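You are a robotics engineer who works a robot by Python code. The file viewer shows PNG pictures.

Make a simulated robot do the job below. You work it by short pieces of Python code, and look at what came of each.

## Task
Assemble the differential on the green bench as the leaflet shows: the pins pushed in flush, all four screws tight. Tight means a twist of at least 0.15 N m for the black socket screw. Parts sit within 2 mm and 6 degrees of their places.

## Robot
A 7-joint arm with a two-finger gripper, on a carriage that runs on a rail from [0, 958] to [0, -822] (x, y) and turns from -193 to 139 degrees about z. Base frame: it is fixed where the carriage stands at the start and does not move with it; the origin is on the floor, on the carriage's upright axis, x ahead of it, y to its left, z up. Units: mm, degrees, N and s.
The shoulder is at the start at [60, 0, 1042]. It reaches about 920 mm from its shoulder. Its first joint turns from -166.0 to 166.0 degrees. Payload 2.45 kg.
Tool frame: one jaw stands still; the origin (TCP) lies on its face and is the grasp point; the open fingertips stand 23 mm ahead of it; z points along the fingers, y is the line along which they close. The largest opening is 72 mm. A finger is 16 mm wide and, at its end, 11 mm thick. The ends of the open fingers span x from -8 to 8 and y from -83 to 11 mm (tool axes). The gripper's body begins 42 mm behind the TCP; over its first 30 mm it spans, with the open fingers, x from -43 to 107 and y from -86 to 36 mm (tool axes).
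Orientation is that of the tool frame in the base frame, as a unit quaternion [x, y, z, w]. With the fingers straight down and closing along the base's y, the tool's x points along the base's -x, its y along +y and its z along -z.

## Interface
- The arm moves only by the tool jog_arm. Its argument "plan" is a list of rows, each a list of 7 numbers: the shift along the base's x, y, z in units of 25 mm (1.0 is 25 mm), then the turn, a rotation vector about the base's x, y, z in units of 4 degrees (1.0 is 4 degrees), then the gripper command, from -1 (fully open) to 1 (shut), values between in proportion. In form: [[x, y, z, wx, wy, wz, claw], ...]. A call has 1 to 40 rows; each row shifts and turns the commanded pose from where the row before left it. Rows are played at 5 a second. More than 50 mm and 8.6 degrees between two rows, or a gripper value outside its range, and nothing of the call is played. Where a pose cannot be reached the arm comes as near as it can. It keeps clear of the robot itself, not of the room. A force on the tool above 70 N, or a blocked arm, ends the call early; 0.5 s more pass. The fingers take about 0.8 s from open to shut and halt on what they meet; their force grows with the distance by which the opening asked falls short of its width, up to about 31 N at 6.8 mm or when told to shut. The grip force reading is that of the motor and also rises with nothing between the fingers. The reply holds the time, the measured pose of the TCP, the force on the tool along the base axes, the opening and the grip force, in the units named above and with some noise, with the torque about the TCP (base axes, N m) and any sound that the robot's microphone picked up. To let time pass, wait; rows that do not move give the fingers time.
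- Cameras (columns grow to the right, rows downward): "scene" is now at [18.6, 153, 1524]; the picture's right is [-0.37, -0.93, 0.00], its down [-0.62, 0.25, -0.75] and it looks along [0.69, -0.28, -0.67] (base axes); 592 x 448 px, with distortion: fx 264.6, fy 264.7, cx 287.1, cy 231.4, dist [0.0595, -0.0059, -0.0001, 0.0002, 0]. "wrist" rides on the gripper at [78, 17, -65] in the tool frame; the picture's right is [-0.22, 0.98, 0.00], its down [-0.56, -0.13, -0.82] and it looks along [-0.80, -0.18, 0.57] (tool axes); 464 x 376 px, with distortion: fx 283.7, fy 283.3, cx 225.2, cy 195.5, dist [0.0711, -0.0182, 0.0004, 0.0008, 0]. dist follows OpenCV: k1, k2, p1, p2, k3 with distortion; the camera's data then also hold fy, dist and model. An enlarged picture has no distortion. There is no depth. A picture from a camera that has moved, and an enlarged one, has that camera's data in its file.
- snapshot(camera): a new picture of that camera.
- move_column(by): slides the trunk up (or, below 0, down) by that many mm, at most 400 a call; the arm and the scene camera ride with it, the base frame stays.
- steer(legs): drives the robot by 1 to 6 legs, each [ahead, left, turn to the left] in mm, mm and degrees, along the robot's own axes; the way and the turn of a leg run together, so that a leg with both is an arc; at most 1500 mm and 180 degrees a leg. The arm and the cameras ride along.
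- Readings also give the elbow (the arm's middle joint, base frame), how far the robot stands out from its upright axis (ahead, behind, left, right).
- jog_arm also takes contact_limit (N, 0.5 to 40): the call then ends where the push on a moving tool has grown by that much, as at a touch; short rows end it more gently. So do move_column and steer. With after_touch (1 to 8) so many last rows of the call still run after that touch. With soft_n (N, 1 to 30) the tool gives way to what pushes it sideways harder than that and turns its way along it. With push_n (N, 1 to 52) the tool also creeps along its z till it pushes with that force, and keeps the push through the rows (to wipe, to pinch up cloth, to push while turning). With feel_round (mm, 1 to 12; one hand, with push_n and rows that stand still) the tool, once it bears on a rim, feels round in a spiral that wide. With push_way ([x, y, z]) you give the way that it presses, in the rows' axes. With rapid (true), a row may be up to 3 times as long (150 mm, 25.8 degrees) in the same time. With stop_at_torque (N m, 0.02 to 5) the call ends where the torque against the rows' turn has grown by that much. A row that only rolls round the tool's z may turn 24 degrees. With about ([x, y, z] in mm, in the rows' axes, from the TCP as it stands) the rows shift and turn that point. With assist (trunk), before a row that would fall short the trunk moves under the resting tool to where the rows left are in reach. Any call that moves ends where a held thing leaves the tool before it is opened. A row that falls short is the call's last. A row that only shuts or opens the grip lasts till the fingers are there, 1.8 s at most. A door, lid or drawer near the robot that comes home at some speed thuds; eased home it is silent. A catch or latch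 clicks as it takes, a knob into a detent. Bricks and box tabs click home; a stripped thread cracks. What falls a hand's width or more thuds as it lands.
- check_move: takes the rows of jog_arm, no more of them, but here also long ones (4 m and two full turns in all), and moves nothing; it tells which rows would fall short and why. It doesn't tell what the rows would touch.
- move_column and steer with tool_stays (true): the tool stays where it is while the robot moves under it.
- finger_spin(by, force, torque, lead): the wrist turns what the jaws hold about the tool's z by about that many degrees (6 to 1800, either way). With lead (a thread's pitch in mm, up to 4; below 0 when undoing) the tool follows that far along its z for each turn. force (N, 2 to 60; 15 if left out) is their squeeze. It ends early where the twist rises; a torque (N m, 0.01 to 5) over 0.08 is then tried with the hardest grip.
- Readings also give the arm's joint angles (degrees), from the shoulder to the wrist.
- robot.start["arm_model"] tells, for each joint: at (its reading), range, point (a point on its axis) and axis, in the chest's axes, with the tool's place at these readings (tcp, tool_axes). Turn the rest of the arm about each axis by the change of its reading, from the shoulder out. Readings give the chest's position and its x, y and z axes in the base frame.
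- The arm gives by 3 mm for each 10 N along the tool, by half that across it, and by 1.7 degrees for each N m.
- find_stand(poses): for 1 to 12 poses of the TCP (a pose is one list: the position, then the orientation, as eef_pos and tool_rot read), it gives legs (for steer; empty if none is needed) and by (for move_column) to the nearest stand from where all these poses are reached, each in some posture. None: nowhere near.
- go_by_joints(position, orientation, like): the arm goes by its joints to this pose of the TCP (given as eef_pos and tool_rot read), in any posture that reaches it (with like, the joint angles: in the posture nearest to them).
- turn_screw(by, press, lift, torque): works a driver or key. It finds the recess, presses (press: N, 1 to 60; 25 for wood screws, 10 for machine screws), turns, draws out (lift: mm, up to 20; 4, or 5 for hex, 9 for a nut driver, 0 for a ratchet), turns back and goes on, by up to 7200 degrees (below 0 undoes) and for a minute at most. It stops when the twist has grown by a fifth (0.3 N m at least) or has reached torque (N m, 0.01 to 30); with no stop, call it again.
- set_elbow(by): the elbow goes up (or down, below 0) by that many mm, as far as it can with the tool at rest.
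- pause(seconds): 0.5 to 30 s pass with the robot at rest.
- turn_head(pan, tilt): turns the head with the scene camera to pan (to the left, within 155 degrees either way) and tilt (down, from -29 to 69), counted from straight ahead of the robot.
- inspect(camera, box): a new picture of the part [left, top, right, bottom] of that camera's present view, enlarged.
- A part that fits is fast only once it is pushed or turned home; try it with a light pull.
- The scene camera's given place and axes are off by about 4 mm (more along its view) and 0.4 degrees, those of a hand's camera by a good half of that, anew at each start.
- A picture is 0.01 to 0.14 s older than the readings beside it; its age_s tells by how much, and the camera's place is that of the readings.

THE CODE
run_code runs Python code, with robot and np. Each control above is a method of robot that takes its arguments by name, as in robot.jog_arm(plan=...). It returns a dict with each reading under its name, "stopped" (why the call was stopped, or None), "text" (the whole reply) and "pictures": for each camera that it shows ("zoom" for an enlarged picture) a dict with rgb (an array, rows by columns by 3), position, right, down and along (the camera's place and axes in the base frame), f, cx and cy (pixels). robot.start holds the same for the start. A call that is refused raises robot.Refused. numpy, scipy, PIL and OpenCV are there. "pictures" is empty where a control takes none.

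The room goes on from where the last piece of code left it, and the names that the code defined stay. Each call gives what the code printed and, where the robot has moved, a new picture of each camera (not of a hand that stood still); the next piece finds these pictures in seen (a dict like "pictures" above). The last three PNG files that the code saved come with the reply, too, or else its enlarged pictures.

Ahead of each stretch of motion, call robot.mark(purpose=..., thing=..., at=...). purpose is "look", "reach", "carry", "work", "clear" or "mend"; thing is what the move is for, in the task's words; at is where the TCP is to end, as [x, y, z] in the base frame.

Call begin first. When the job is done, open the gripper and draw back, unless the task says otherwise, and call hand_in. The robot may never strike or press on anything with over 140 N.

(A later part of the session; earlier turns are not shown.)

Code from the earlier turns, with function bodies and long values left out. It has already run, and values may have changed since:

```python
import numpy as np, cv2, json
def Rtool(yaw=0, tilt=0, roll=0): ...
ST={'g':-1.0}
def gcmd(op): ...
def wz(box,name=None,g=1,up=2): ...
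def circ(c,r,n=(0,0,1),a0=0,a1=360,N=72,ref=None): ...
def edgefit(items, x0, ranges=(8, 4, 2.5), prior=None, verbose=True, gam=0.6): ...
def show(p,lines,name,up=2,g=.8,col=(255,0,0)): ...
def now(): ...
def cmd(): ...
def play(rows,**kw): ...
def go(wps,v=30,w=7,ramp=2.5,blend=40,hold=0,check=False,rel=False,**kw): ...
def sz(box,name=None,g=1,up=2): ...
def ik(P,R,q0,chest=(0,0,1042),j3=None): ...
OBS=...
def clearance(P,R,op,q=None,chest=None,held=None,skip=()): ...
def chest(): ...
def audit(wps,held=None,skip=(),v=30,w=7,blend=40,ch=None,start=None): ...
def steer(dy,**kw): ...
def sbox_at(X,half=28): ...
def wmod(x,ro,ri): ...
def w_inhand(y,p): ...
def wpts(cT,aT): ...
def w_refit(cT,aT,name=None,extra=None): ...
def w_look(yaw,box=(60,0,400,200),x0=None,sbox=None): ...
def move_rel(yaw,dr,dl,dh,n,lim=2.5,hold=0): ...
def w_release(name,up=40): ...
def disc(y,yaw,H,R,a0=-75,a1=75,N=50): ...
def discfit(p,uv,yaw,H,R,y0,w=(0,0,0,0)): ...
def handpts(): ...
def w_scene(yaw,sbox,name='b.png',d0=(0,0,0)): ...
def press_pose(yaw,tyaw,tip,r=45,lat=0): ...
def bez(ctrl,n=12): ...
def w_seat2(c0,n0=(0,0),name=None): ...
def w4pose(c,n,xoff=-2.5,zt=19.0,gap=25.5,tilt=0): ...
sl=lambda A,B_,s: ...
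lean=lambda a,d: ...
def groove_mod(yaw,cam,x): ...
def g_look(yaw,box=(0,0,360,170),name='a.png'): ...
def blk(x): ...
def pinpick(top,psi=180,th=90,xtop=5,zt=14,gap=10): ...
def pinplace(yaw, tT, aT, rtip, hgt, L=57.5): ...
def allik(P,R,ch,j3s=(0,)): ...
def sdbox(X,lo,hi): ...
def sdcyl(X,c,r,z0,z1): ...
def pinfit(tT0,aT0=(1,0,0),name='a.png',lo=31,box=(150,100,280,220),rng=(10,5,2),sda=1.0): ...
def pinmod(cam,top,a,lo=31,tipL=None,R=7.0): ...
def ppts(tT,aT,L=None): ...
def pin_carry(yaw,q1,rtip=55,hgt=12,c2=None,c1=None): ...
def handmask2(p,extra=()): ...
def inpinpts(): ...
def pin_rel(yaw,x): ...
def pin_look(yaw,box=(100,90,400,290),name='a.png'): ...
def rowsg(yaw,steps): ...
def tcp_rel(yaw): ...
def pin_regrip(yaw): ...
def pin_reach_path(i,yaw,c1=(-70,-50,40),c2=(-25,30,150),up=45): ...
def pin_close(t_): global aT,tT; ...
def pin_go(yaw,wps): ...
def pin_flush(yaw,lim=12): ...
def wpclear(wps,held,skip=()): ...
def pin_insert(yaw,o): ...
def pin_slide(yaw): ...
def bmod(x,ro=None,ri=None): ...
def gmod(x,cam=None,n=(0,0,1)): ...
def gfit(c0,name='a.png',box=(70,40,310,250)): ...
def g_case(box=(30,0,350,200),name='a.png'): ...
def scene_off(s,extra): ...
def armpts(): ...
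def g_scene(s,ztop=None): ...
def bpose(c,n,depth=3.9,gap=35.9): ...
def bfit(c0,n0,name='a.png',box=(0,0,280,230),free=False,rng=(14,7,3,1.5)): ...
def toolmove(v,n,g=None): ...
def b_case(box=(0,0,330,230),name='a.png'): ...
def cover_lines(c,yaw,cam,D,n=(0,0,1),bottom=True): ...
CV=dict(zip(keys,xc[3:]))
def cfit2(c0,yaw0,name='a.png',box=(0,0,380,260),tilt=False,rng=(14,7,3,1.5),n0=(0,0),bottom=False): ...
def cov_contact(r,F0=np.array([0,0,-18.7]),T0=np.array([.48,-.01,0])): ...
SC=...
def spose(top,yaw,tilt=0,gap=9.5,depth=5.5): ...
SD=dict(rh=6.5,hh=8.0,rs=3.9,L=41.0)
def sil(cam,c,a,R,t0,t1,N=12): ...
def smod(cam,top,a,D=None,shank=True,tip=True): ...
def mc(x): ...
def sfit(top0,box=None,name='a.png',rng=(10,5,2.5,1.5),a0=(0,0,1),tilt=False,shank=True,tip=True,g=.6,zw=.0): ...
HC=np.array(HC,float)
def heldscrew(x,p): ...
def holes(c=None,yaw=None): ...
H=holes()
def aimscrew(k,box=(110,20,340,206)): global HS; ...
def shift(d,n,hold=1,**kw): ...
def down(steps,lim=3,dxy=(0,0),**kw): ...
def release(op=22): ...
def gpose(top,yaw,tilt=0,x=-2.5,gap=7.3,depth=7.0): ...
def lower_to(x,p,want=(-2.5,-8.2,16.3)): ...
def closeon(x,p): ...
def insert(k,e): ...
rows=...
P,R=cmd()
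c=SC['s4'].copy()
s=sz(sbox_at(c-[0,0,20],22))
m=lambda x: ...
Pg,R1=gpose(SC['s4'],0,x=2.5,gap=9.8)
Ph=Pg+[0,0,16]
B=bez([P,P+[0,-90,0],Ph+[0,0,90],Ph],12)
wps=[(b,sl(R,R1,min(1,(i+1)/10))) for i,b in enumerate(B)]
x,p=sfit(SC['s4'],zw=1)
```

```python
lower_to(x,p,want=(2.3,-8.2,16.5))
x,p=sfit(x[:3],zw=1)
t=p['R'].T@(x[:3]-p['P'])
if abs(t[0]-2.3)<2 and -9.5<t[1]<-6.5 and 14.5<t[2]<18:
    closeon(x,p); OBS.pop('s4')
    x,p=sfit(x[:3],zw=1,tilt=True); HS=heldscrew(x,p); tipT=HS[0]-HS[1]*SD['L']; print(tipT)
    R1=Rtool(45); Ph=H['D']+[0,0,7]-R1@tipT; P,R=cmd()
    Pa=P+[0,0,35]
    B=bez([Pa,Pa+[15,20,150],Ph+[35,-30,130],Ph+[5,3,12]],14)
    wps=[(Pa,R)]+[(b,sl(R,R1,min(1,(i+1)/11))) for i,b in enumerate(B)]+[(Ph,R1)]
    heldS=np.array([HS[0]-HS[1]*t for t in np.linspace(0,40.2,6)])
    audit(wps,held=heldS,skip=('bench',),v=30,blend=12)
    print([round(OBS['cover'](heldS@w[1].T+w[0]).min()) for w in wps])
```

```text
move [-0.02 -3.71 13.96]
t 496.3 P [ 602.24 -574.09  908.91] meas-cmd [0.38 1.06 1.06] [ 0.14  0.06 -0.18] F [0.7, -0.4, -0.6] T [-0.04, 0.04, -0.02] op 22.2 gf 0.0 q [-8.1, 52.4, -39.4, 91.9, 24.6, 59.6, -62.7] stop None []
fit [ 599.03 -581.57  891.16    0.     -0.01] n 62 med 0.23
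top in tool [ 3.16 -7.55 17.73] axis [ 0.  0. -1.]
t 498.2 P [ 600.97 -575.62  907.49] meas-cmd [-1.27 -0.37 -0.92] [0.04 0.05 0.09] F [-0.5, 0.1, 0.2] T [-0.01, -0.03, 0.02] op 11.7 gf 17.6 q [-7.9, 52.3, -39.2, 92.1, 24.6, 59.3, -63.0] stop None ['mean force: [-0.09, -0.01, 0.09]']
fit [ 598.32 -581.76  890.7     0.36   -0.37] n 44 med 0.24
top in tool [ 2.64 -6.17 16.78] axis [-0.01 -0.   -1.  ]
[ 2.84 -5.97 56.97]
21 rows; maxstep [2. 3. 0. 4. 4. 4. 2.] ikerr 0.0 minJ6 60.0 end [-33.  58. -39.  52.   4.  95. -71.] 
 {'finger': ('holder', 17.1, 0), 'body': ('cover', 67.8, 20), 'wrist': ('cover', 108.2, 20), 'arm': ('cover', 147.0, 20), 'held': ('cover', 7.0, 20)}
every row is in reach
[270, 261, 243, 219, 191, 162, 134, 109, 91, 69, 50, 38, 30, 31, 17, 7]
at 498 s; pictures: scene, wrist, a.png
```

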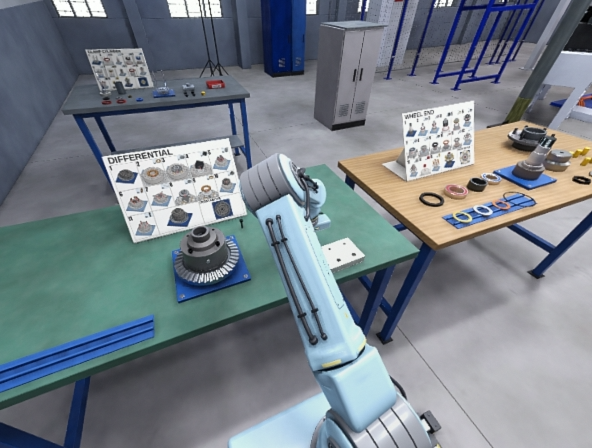

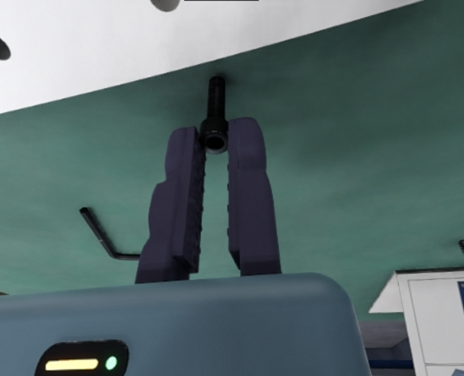

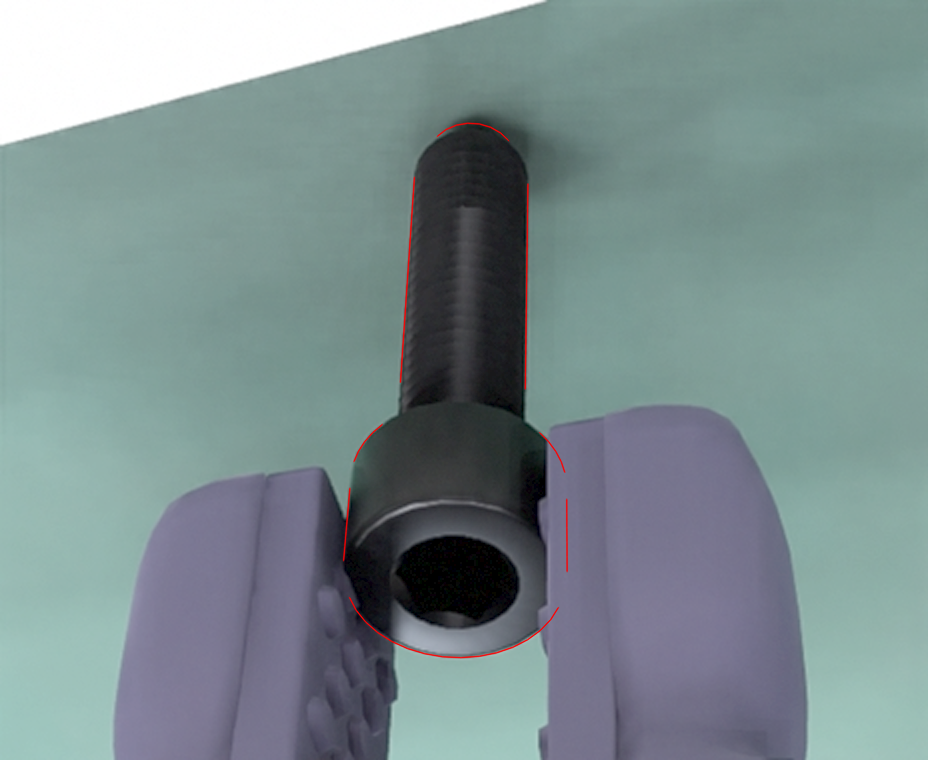

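```python
pk1=wz([60,190,170,280])
robot.mark(purpose='carry',thing='screw',at=[float(a) for a in Ph-[0,0,34]])
go(wps,v=32,w=7,blend=12,ramp=3.5,hold=1)
hh,tip=aimscrew('D')
```

```text
t 502.6 P [ 695.62 -206.41 1031.97] meas-cmd [-0.64  1.01  0.37] [-0.09  0.03  0.01] F [0.0, 0.4, -0.6] T [0.0, -0.01, -0.01] op 11.7 gf 18.4 q [-30.6, 55.8, -30.7, 52.4, -2.0, 92.3, -66.5] stop None []
fit [ 698.17 -212.58 1014.92   -0.64   -0.31] n 44 med 0.22
top in tool [ 2.54 -6.15 17.06] axis [ 0.01 -0.   -1.  ]
fit [  661.46  -251.97   939.35 60536.87    -0.       0.  ] n 43 med 0.04
in tool: top [56.34 -8.03 25.76] axis [ 0. -0. -1.]
fit [ 650.27 -198.76] n 0 med nan
hole(cover fit) [ 650.27 -198.76  967.35] hole(own) [ 650.27 -198.76  967.35] tip [ 698.32 -212.44  974.72] err [-48.04  13.67  -7.36] in tool [24.29 43.65  7.37] axis [-0. -0.  1.]
at 503 s; pictures: scene, wrist, b.png, c.png, a.png
```

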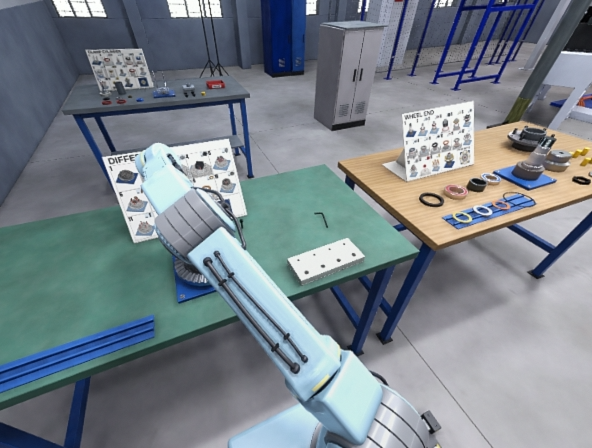

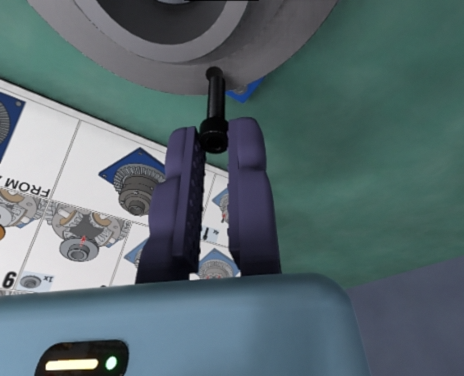

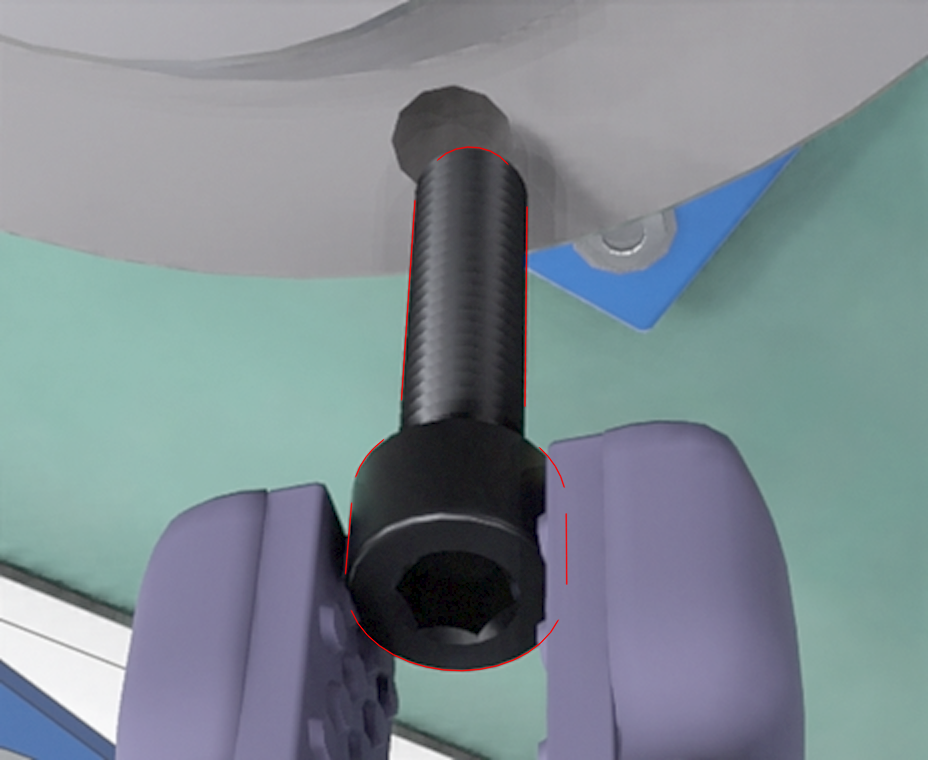

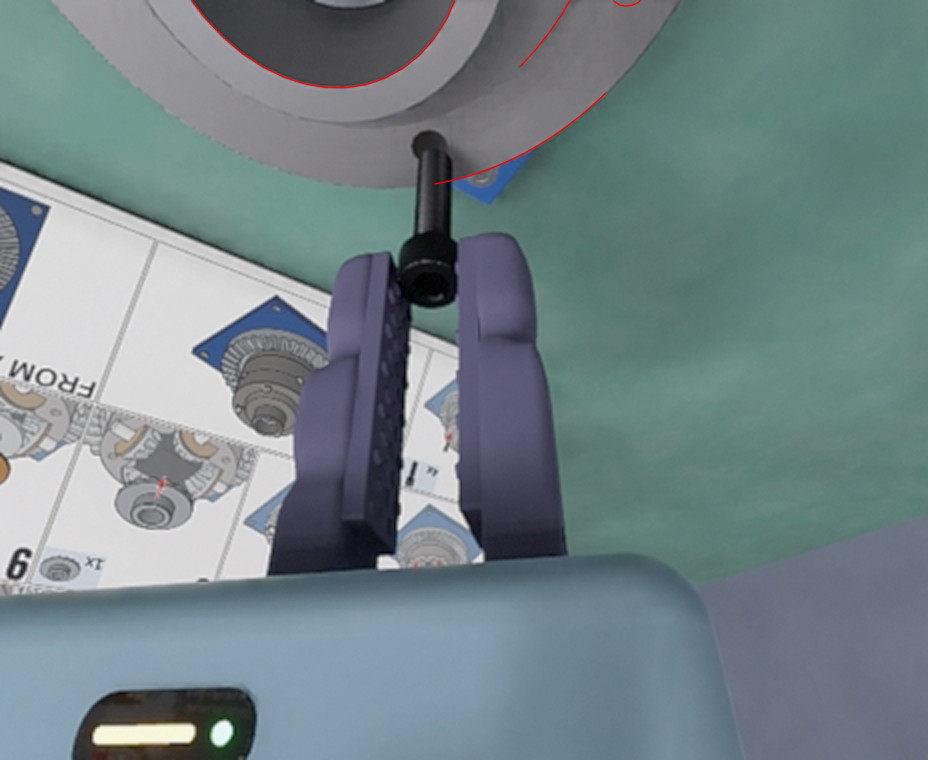

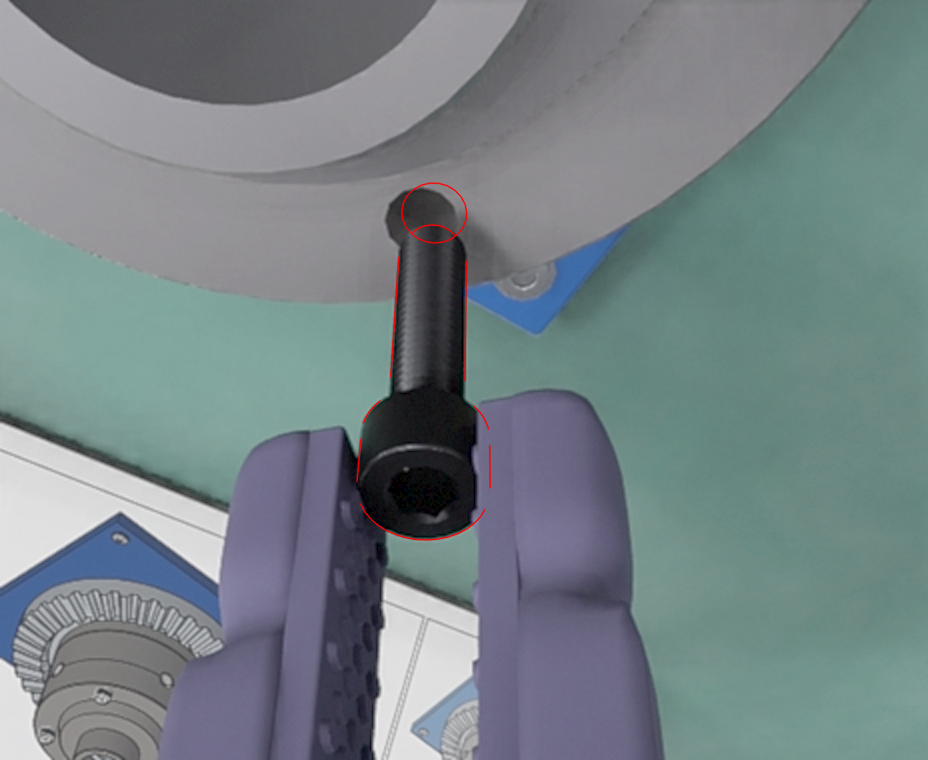

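```python
def cfit3(k,scr=None,hole=True,name='c.png',box=(30,0,340,160)):
    p=wz(box); p['mask']=handmask2(p,[scr] if scr is not None else [])
    d=H[k]-HC[:3]; d[2]=0; d/=np.linalg.norm(d); n=np.array([0,0,1.])
    def m(x):
        c=x[:3]; L=[circ(c+n*CV['ht'],CV['rb'],n,-100,100,50,d),circ(c+n*(CV['hf']-1),65.2,n,-55,55,70,d)]
        if hole: L.append(circ(holes(c,x[3])[k],CV['rhole'],n,N=48))
        return L
    x=edgefit([(p,m)],HC.copy(),(14,7,3,1.5),prior=lambda x:(x[3]-HC[3])*(.3 if hole else 30)); show(p,m(x),name,g=.7); return x,p
def aimscrew2(k,box=(150,30,290,140),tilt=False):
    global HS
    P,R=now()
    xs,ps=sfit(P+R@HS[0],name='b.png',a0=R@HS[1],tilt=tilt,zw=3)
    a=R@HS[1]+np.r_[xs[3:5]*np.pi/180,0]; a/=np.linalg.norm(a); HS=(ps['R'].T@(xs[:3]-ps['P']),ps['R'].T@a)
    scr=np.vstack([circ(xs[:3]-a*t,r+.3,a,N=16) for t,r in((8,3.9),(40.2,3.9))])
    xc,pc=cfit3(k,scr)
    tip=xs[:3]-a*SD['L']; hk=holes(xc[:3],xc[3])[k]
    p=wz(box); sm=smod(p['position'],xs[:3],a); p['mask']=handmask2(p,[scr])
    m=lambda x:[circ(np.r_[x[:2],hk[2]],CV['rhole'],[0,0,1],N=48)]
    xh=edgefit([(p,m)],hk[:2],(12,6,3,1.5)); show(p,m(xh)+sm+[circ(np.r_[tip[:2],hk[2]],3.87,[0,0,1],N=24)],'a.png',g=.6)
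    hh=np.r_[xh,hk[2]]; print('hole(cover fit)',hk,'hole(own)',hh,'tip',tip,'err',hh-tip,'in tool',R.T@(hh-tip),'axis',a)
    return hh,tip
hh,tip=aimscrew2('D')
```

```text
fit [ 698.19 -212.56 1014.89    0.      0.  ] n 44 med 0.24
top in tool [ 2.51 -6.15 17.09] axis [ 0.01 -0.   -1.  ]
fit [ 661.34 -251.98  939.76    0.13] n 119 med 0.25
fit [ 699.77 -213.37] n 27 med 0.26
hole(cover fit) [ 699.7  -213.45  967.76] hole(own) [ 699.77 -213.37  967.76] tip [ 698.34 -212.42  974.69] err [ 1.44 -0.95 -6.93] in tool [-0.35 -1.68  6.93] axis [-0. -0.  1.]
at 503 s; pictures: b.png, c.png, a.png
```

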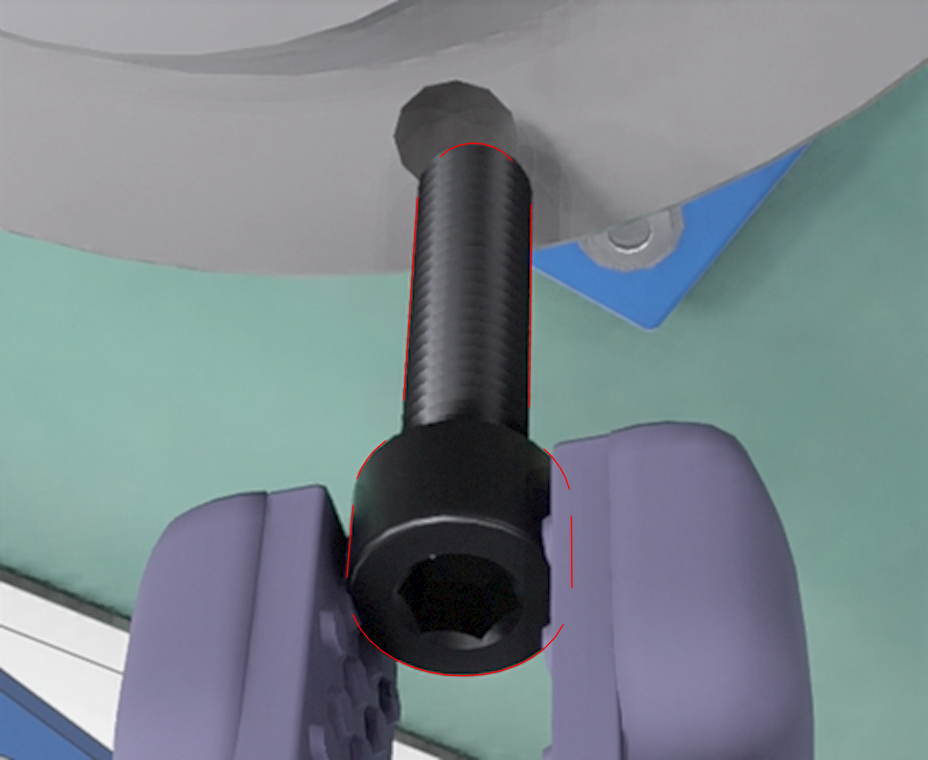

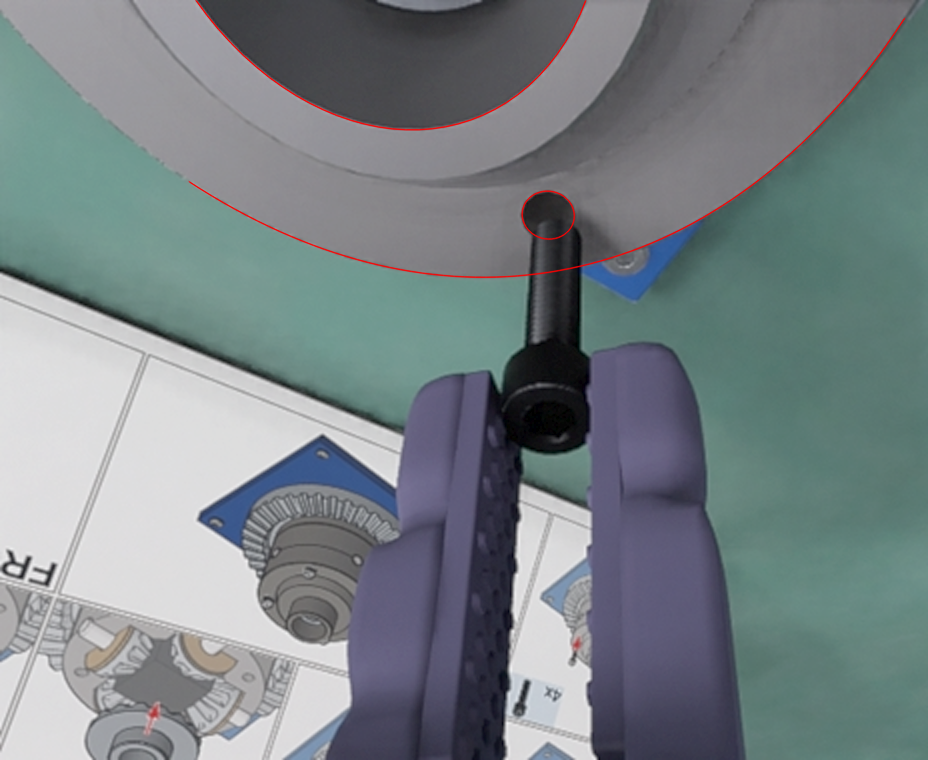

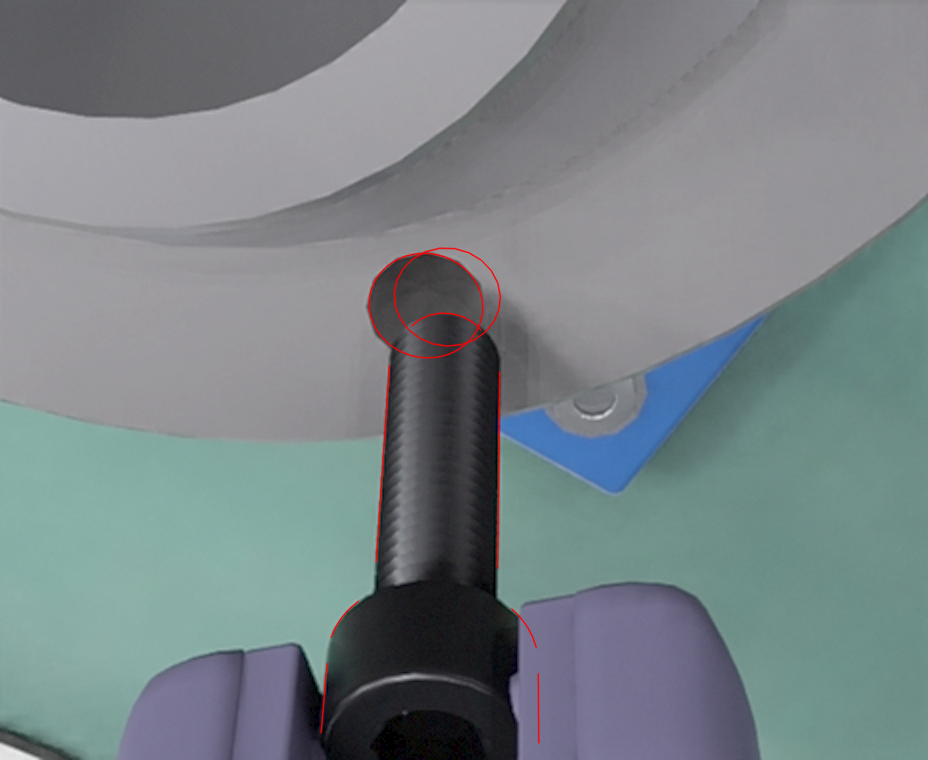

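```python
def insert2(k,e):
    z0=now()[0][2]
    rows=[[float(e[0]/25),float(e[1]/25),-1.0/25,0,0,0,ST['g']]]+[[0,0,-s/25,0,0,0,ST['g']] for s in (1.2,1.5,2,3,4,4,4,3,2,1.5,1,1,1,1,1,1)]
    play(rows,contact_limit=3); print('went',z0-now()[0][2])
    xc,pc=cfit3(k,hole=False,box=(0,0,400,220))
    P,R=now(); print('head top h',(P+R@HS[0])[2]-xc[2],(P+R@HS[0])[:2]-holes(xc[:3],xc[3])[k][:2])
    p=wz([160,90,290,196],'a.png',g=.6)
e=hh-tip
shift([e[0],e[1],e[2]+2.4],3)
hh,tip=aimscrew2('D'); e=hh-tip
if np.linalg.norm(e[:2])<.55: insert2('D',e)
```

```text
t 503.4 P [ 697.65 -207.77 1026.47] meas-cmd [ 0.22  0.3  -0.91] [-0.15  0.02  0.07] F [-0.4, 0.1, -0.8] T [0.04, -0.01, 0.01] op 11.7 gf 18.0 q [-30.2, 56.3, -30.5, 52.1, -1.8, 92.0, -66.5] stop None []
fit [ 700.18 -213.96 1009.44    0.      0.  ] n 43 med 0.23
top in tool [ 2.56 -6.13 17.05] axis [ 0.01 -0.   -1.  ]
fit [ 660.96 -251.58  938.49    0.22] n 113 med 0.24
fit [ 699.3  -212.76] n 24 med 0.28
hole(cover fit) [ 699.26 -212.97  966.49] hole(own) [ 699.3  -212.76  966.49] tip [ 700.33 -213.87  969.24] err [-1.03  1.11 -2.76] in tool [-0.07  1.52  2.75] axis [-0. -0.  1.]
at 503 s; pictures: scene, wrist, b.png, c.png, a.png
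```

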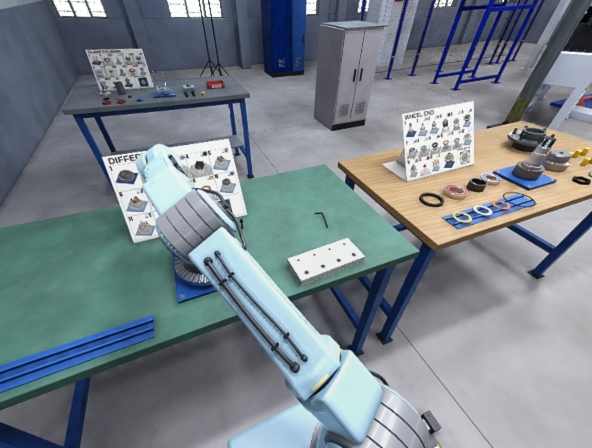

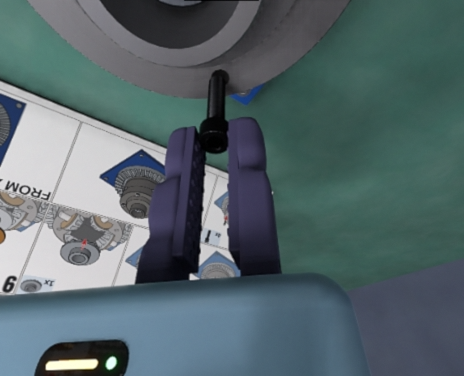

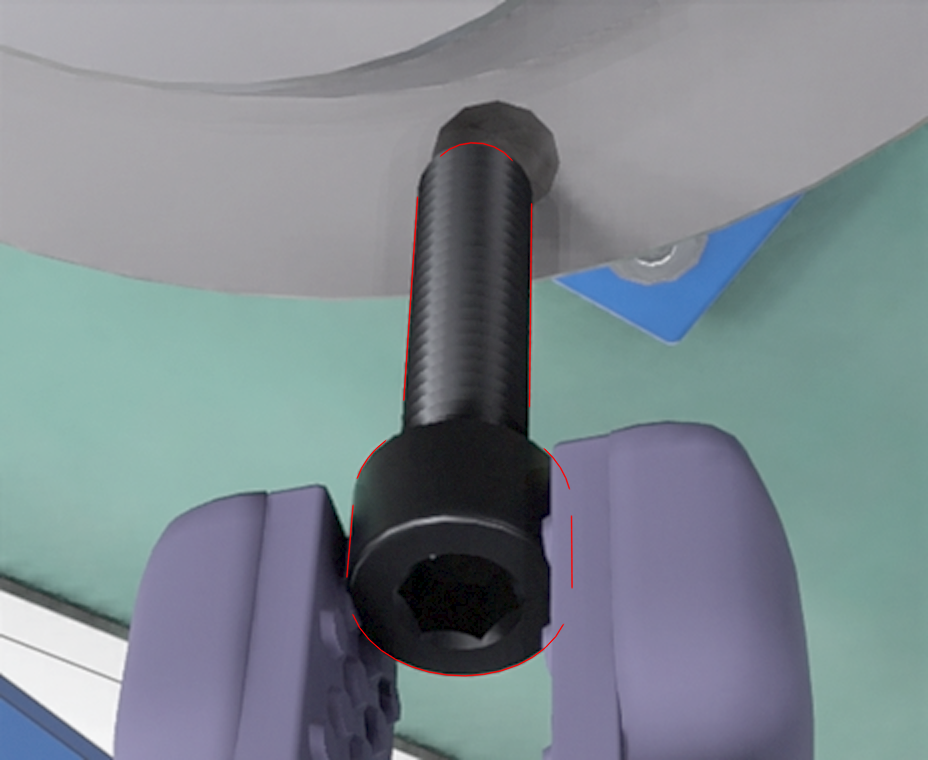

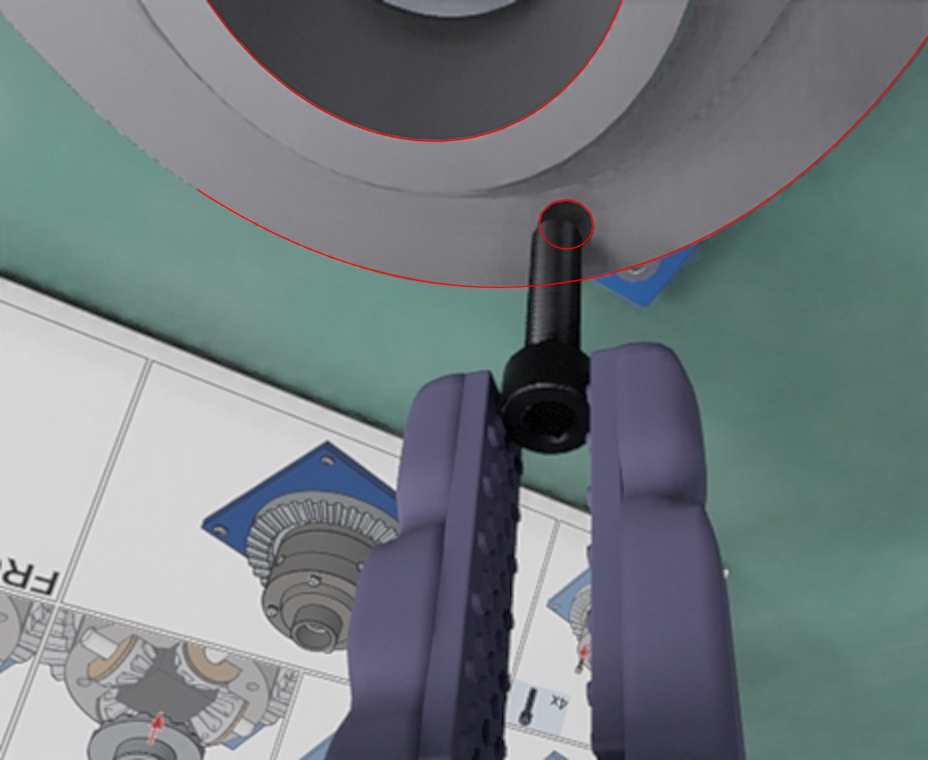

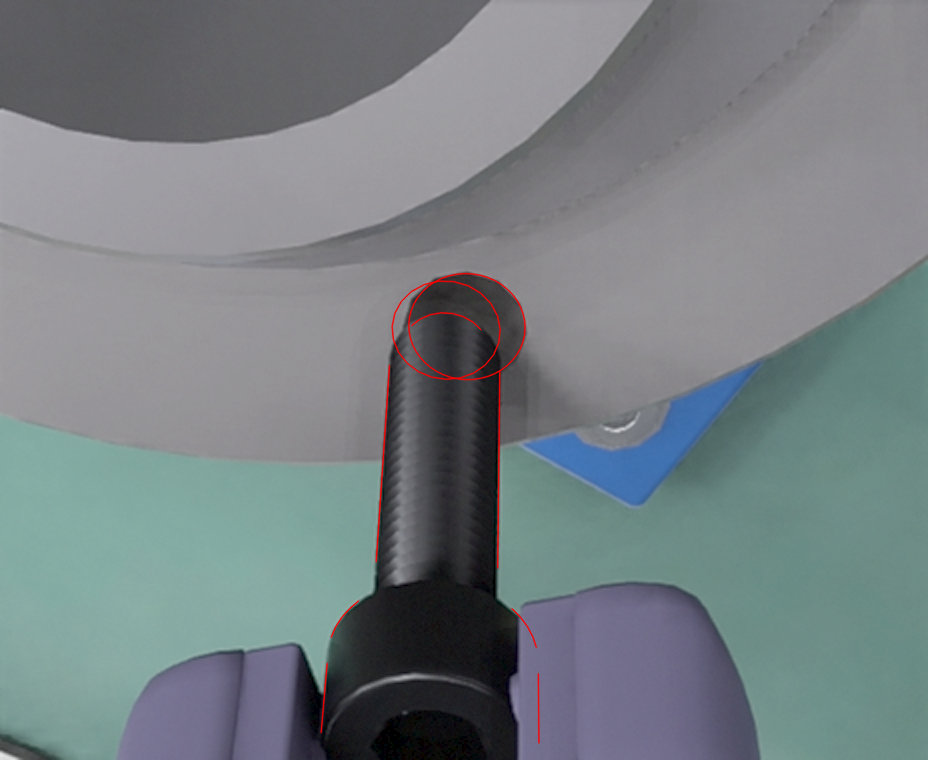

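```python
shift([e[0]*.5,e[1]*.5,-.8],2)
hh,tip=aimscrew2('D'); e=hh-tip
if np.linalg.norm(e[:2])<.55: insert2('D',e*.5)
```

```text
t 504.1 P [ 696.82 -207.53 1025.93] meas-cmd [-0.22 -0.14 -0.42] [-0.13  0.01  0.03] F [0.7, -0.4, -0.5] T [0.01, -0.01, 0.0] op 11.7 gf 17.6 q [-30.3, 56.2, -30.5, 52.5, -1.7, 91.6, -66.4] stop None []
fit [ 699.31 -213.74 1008.94    0.      0.  ] n 43 med 0.22
top in tool [ 2.6  -6.12 17.01] axis [ 0.01 -0.   -1.  ]
fit [ 660.85 -251.72  939.12    0.15] n 96 med 0.24
fit [ 699.22 -212.88] n 17 med 0.22
hole(cover fit) [ 699.2  -213.17  967.12] hole(own) [ 699.22 -212.88  967.12] tip [ 699.46 -213.66  968.74] err [-0.25  0.78 -1.61] in tool [-0.38  0.73  1.61] axis [-0. -0.  1.]
at 504 s; pictures: scene, wrist, b.png, c.png, a.png
```

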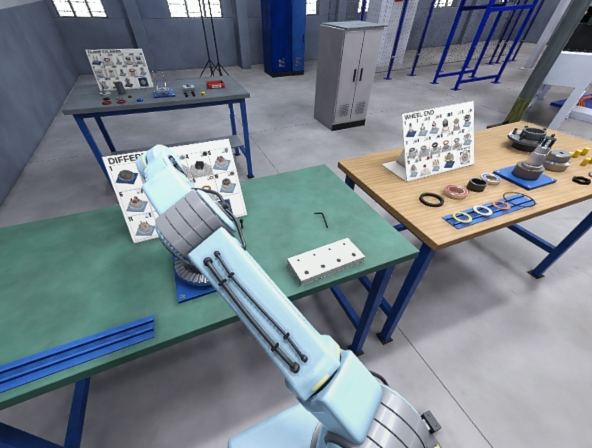

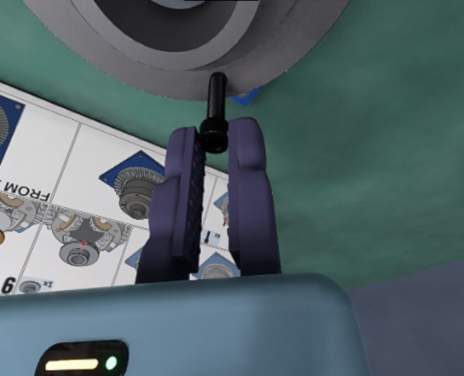

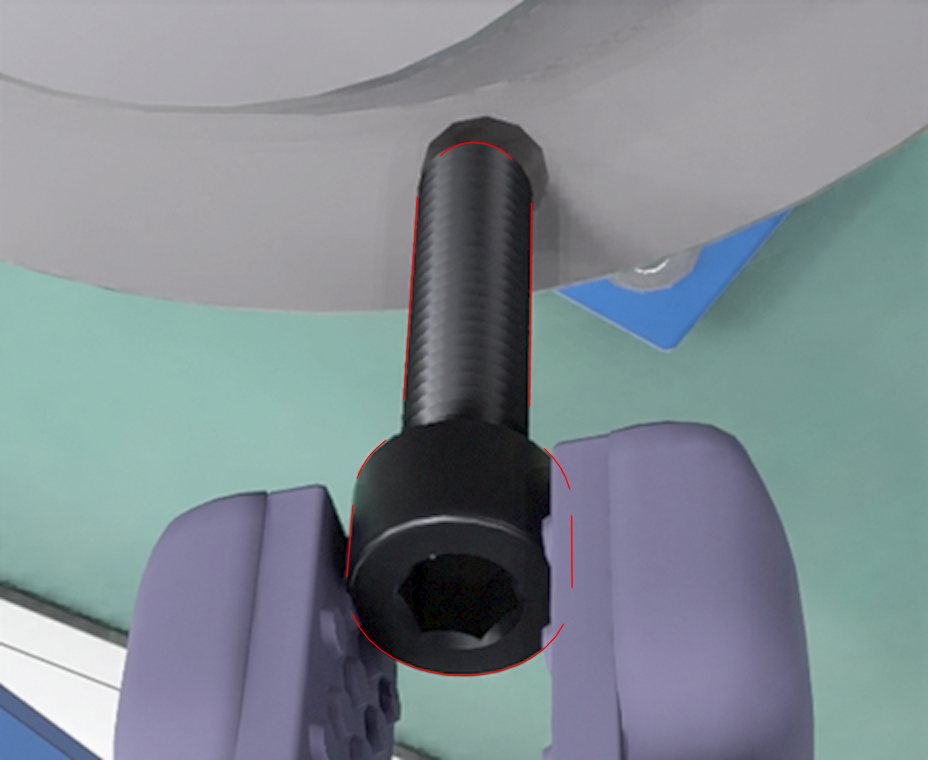

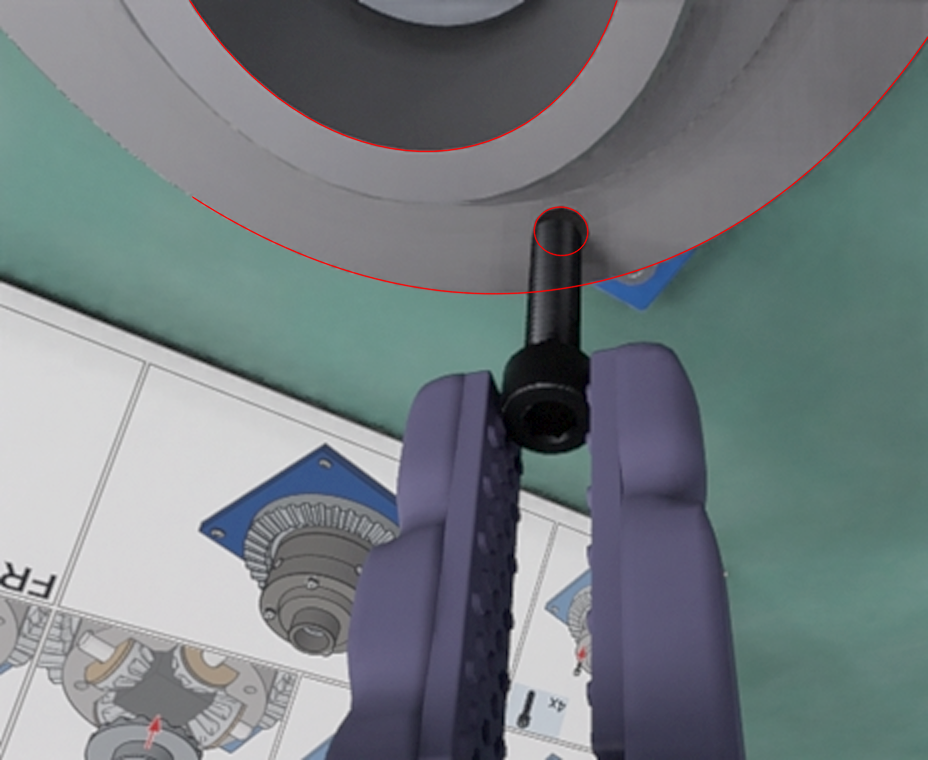

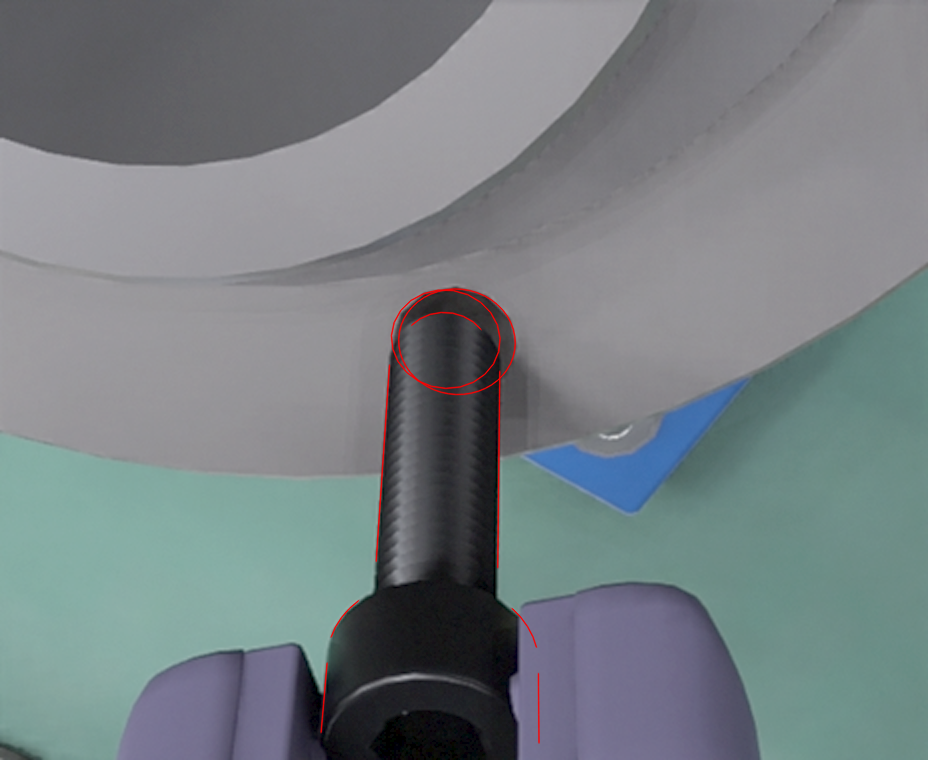

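```python
insert2('D',np.array([-.35,.55,0]))
```

```text
t 507.6 P [ 696.25 -207.35  997.32] meas-cmd [-0.36 -0.47  4.32] [-0.27 -0.01 -0.05] F [1.7, -2.1, 0.0] T [-0.04, 0.01, 0.02] op 11.7 gf 18.2 q [-30.7, 57.3, -29.8, 55.3, 0.3, 86.8, -64.9] stop stopped in row 15: the force on the tool changed by as much as was asked; the commanded pose now lies on the row's line, as far along as the tool got []
went 28.60979311958613
fit [ 660.46 -252.18  938.95    0.15] n 91 med 0.24
head top h 41.39888784643904 [-0.07  0.01]
at 508 s; pictures: scene, wrist, c.png, a.png
```

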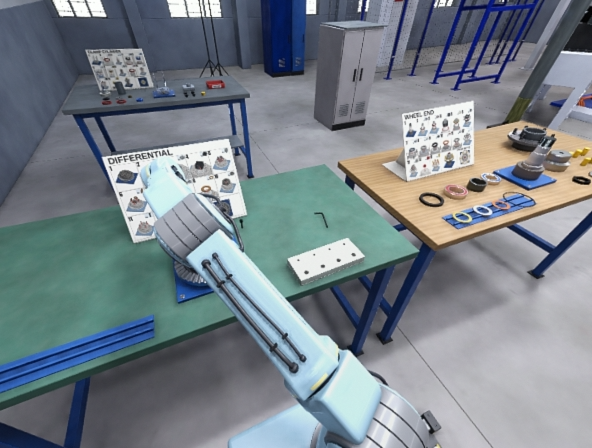

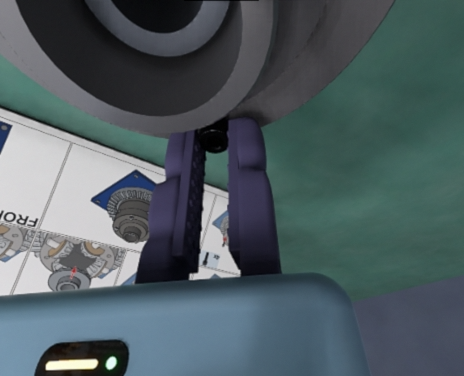

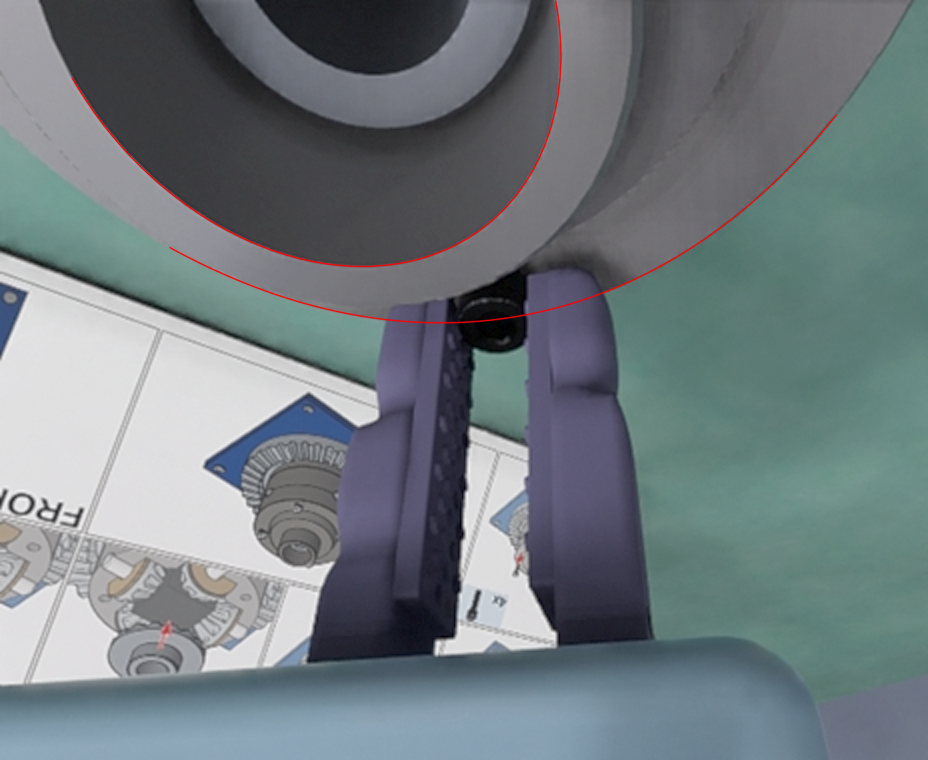

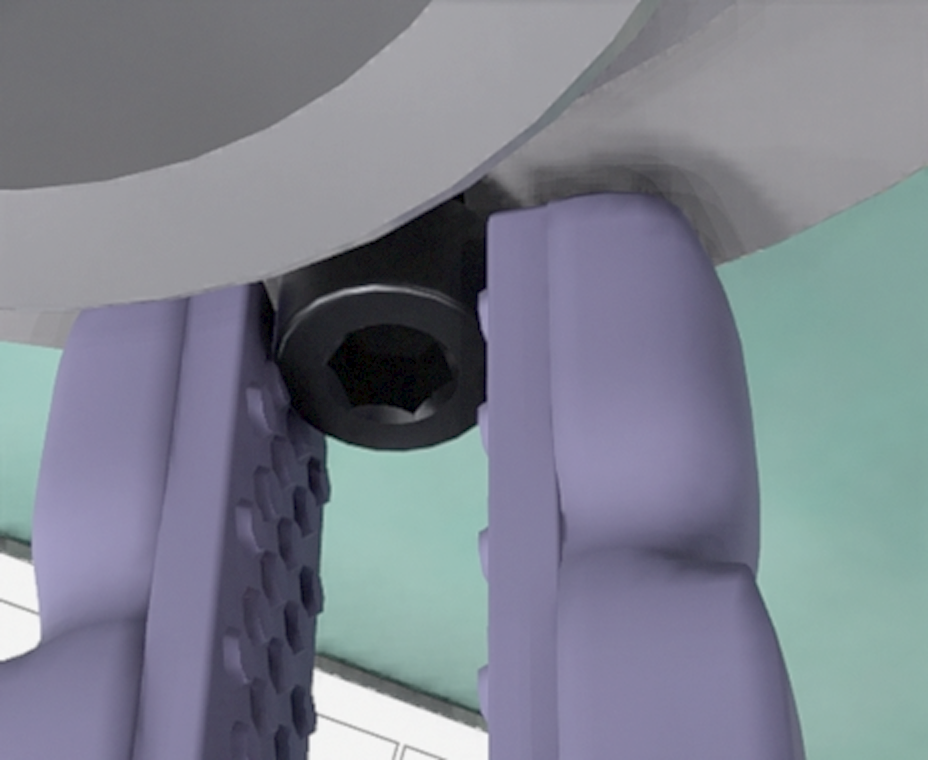

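```python
OBS['hD']=lambda X:sdcyl(X,H['D'],6.4,967,981)
Pg,R1=gpose(SC['s3'],0,tilt=-12,x=1.5,gap=9.8); Ph=Pg-R1[:,2]*16
P,R=cmd(); P=P+R@[0,1.5,0]; Pa=P+[0,0,16]
B=bez([Pa,Pa+[20,10,30],Ph+[-20,20,130],Ph],12)
wps=[(Pa,R,gcmd(22))]+[(b,sl(R,R1,min(1,(i+1)/9))) for i,b in enumerate(B)]
audit(wps,v=28,w=7,blend=12)
print([ (round(clearance(w[0],w[1],22,skip=('s3',))['finger'][1]),round(clearance(w[0],w[1],22,skip=('s3',))['body'][1])) for w in wps])
print(ik(Pg,R1,[-10,70,-30,40,0,80,-40],chest(),-30))
```

```text
14 rows; maxstep [2. 3. 0. 2. 2. 3. 6.] ikerr 0.0 minJ6 71.0 end [-12.  69. -30.  43.  12.  71. -30.] 
 {'finger': ('hD', -0.6, 0), 'body': ('cover', 35.6, 11), 'wrist': ('cover', 80.0, 0), 'arm': ('cover', 91.1, 13)}
every row is in reach
[(9, 50), (16, 57), (21, 62), (26, 65), (32, 66), (37, 65), (41, 59), (49, 51), (63, 45), (81, 43), (81, 41), (72, 35), (48, 41)]
(array([-11.53,  71.02, -29.99,  42.01,  12.31,  70.93, -29.53]), np.float64(1.379904350287426e-05))
at 508 s; pictures: scene, wrist
```

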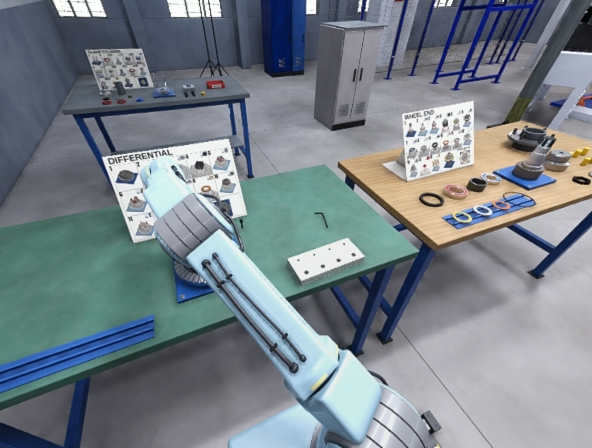

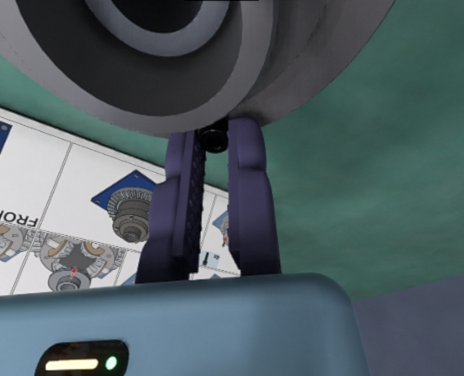

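```python
play(release())
robot.mark(purpose='reach',thing='screw',at=[float(a) for a in Pg])
P,R=cmd(); Pa=P+[0,0,16]
B=bez([Pa,Pa+[20,10,30],Ph+[-20,0,130],Ph],12)
wps=[(Pa,R)]+[(b,sl(R,R1,min(1,(i+1)/9))) for i,b in enumerate(B)]
go(wps,v=26,w=7,blend=12,ramp=3.5,hold=1)
x,p=sfit(SC['s3'],zw=1)
```

```text
t 509.4 P [ 694.27 -205.73  997.17] meas-cmd [-1.15  0.7  -0.18] [ 0.33 -0.06  0.16] F [-1.0, 0.0, -0.2] T [-0.02, -0.01, 0.02] op 21.8 gf 0.1 q [-30.9, 56.9, -29.6, 56.3, 0.8, 85.8, -64.7] stop None []
t 513.1 P [ 802.03 -391.48  921.53] meas-cmd [-0.71  0.32 -0.35] [-0.01 -0.02  0.18] F [-0.1, -0.2, -0.3] T [0.0, 0.01, -0.01] op 21.8 gf 0.1 q [-13.7, 69.8, -35.8, 44.2, 17.5, 72.7, -33.0] stop None []
fit [ 807.65 -401.53  890.51   -0.     -0.01] n 54 med 0.26
top in tool [  0.99 -10.06  31.51] axis [-0.21 -0.   -0.98]
at 513 s; pictures: scene, wrist, a.png
```

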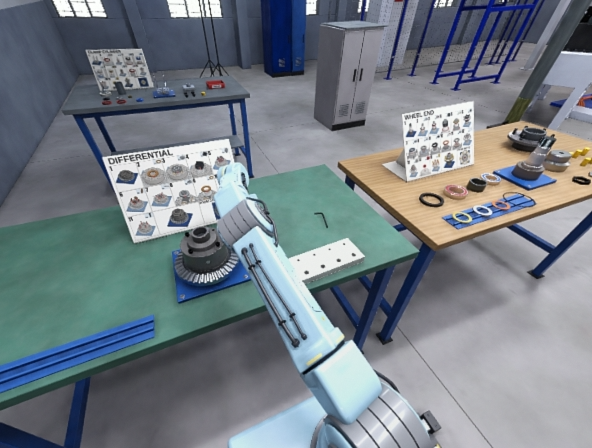

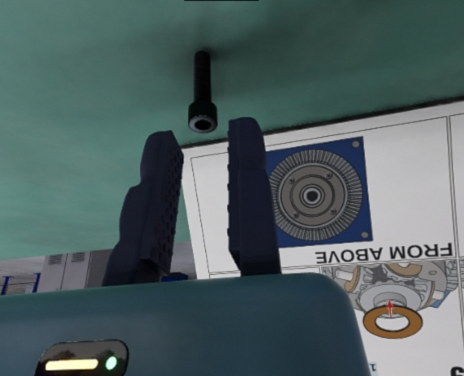

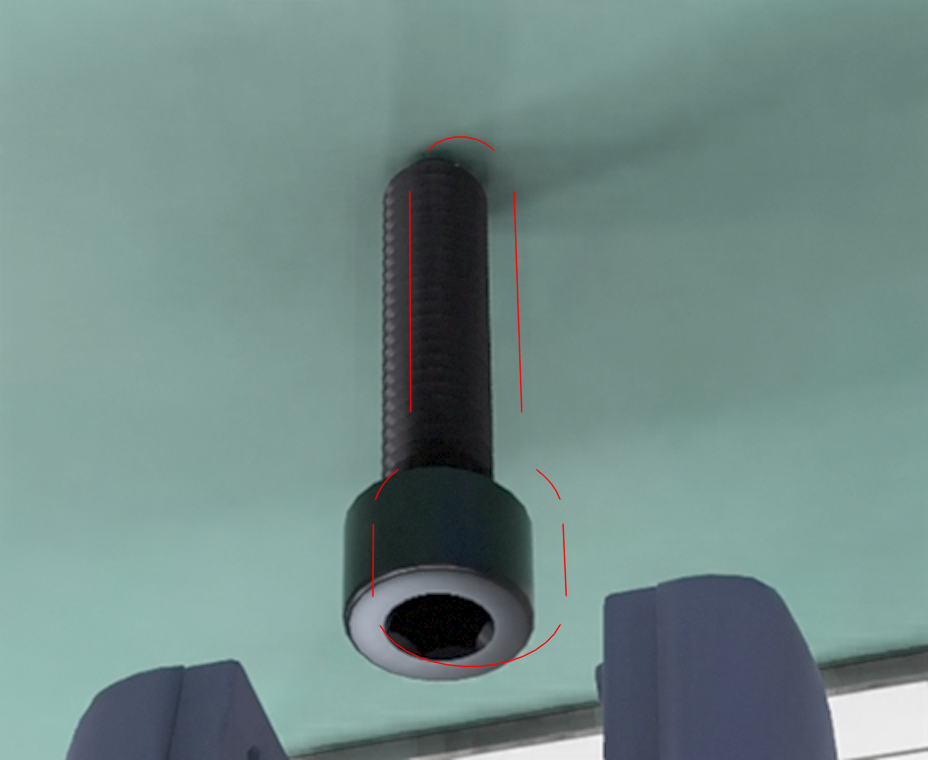

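```python
x,p=sfit(np.array([809.5,-403,890.3]),zw=1,rng=(20,10,5,2.5,1.5))
```

```text
fit [ 808.88 -404.    890.45   -0.     -0.  ] n 74 med 0.23
top in tool [ -0.19 -12.53  31.82] axis [-0.21 -0.   -0.98]
at 513 s; pictures: a.png
```

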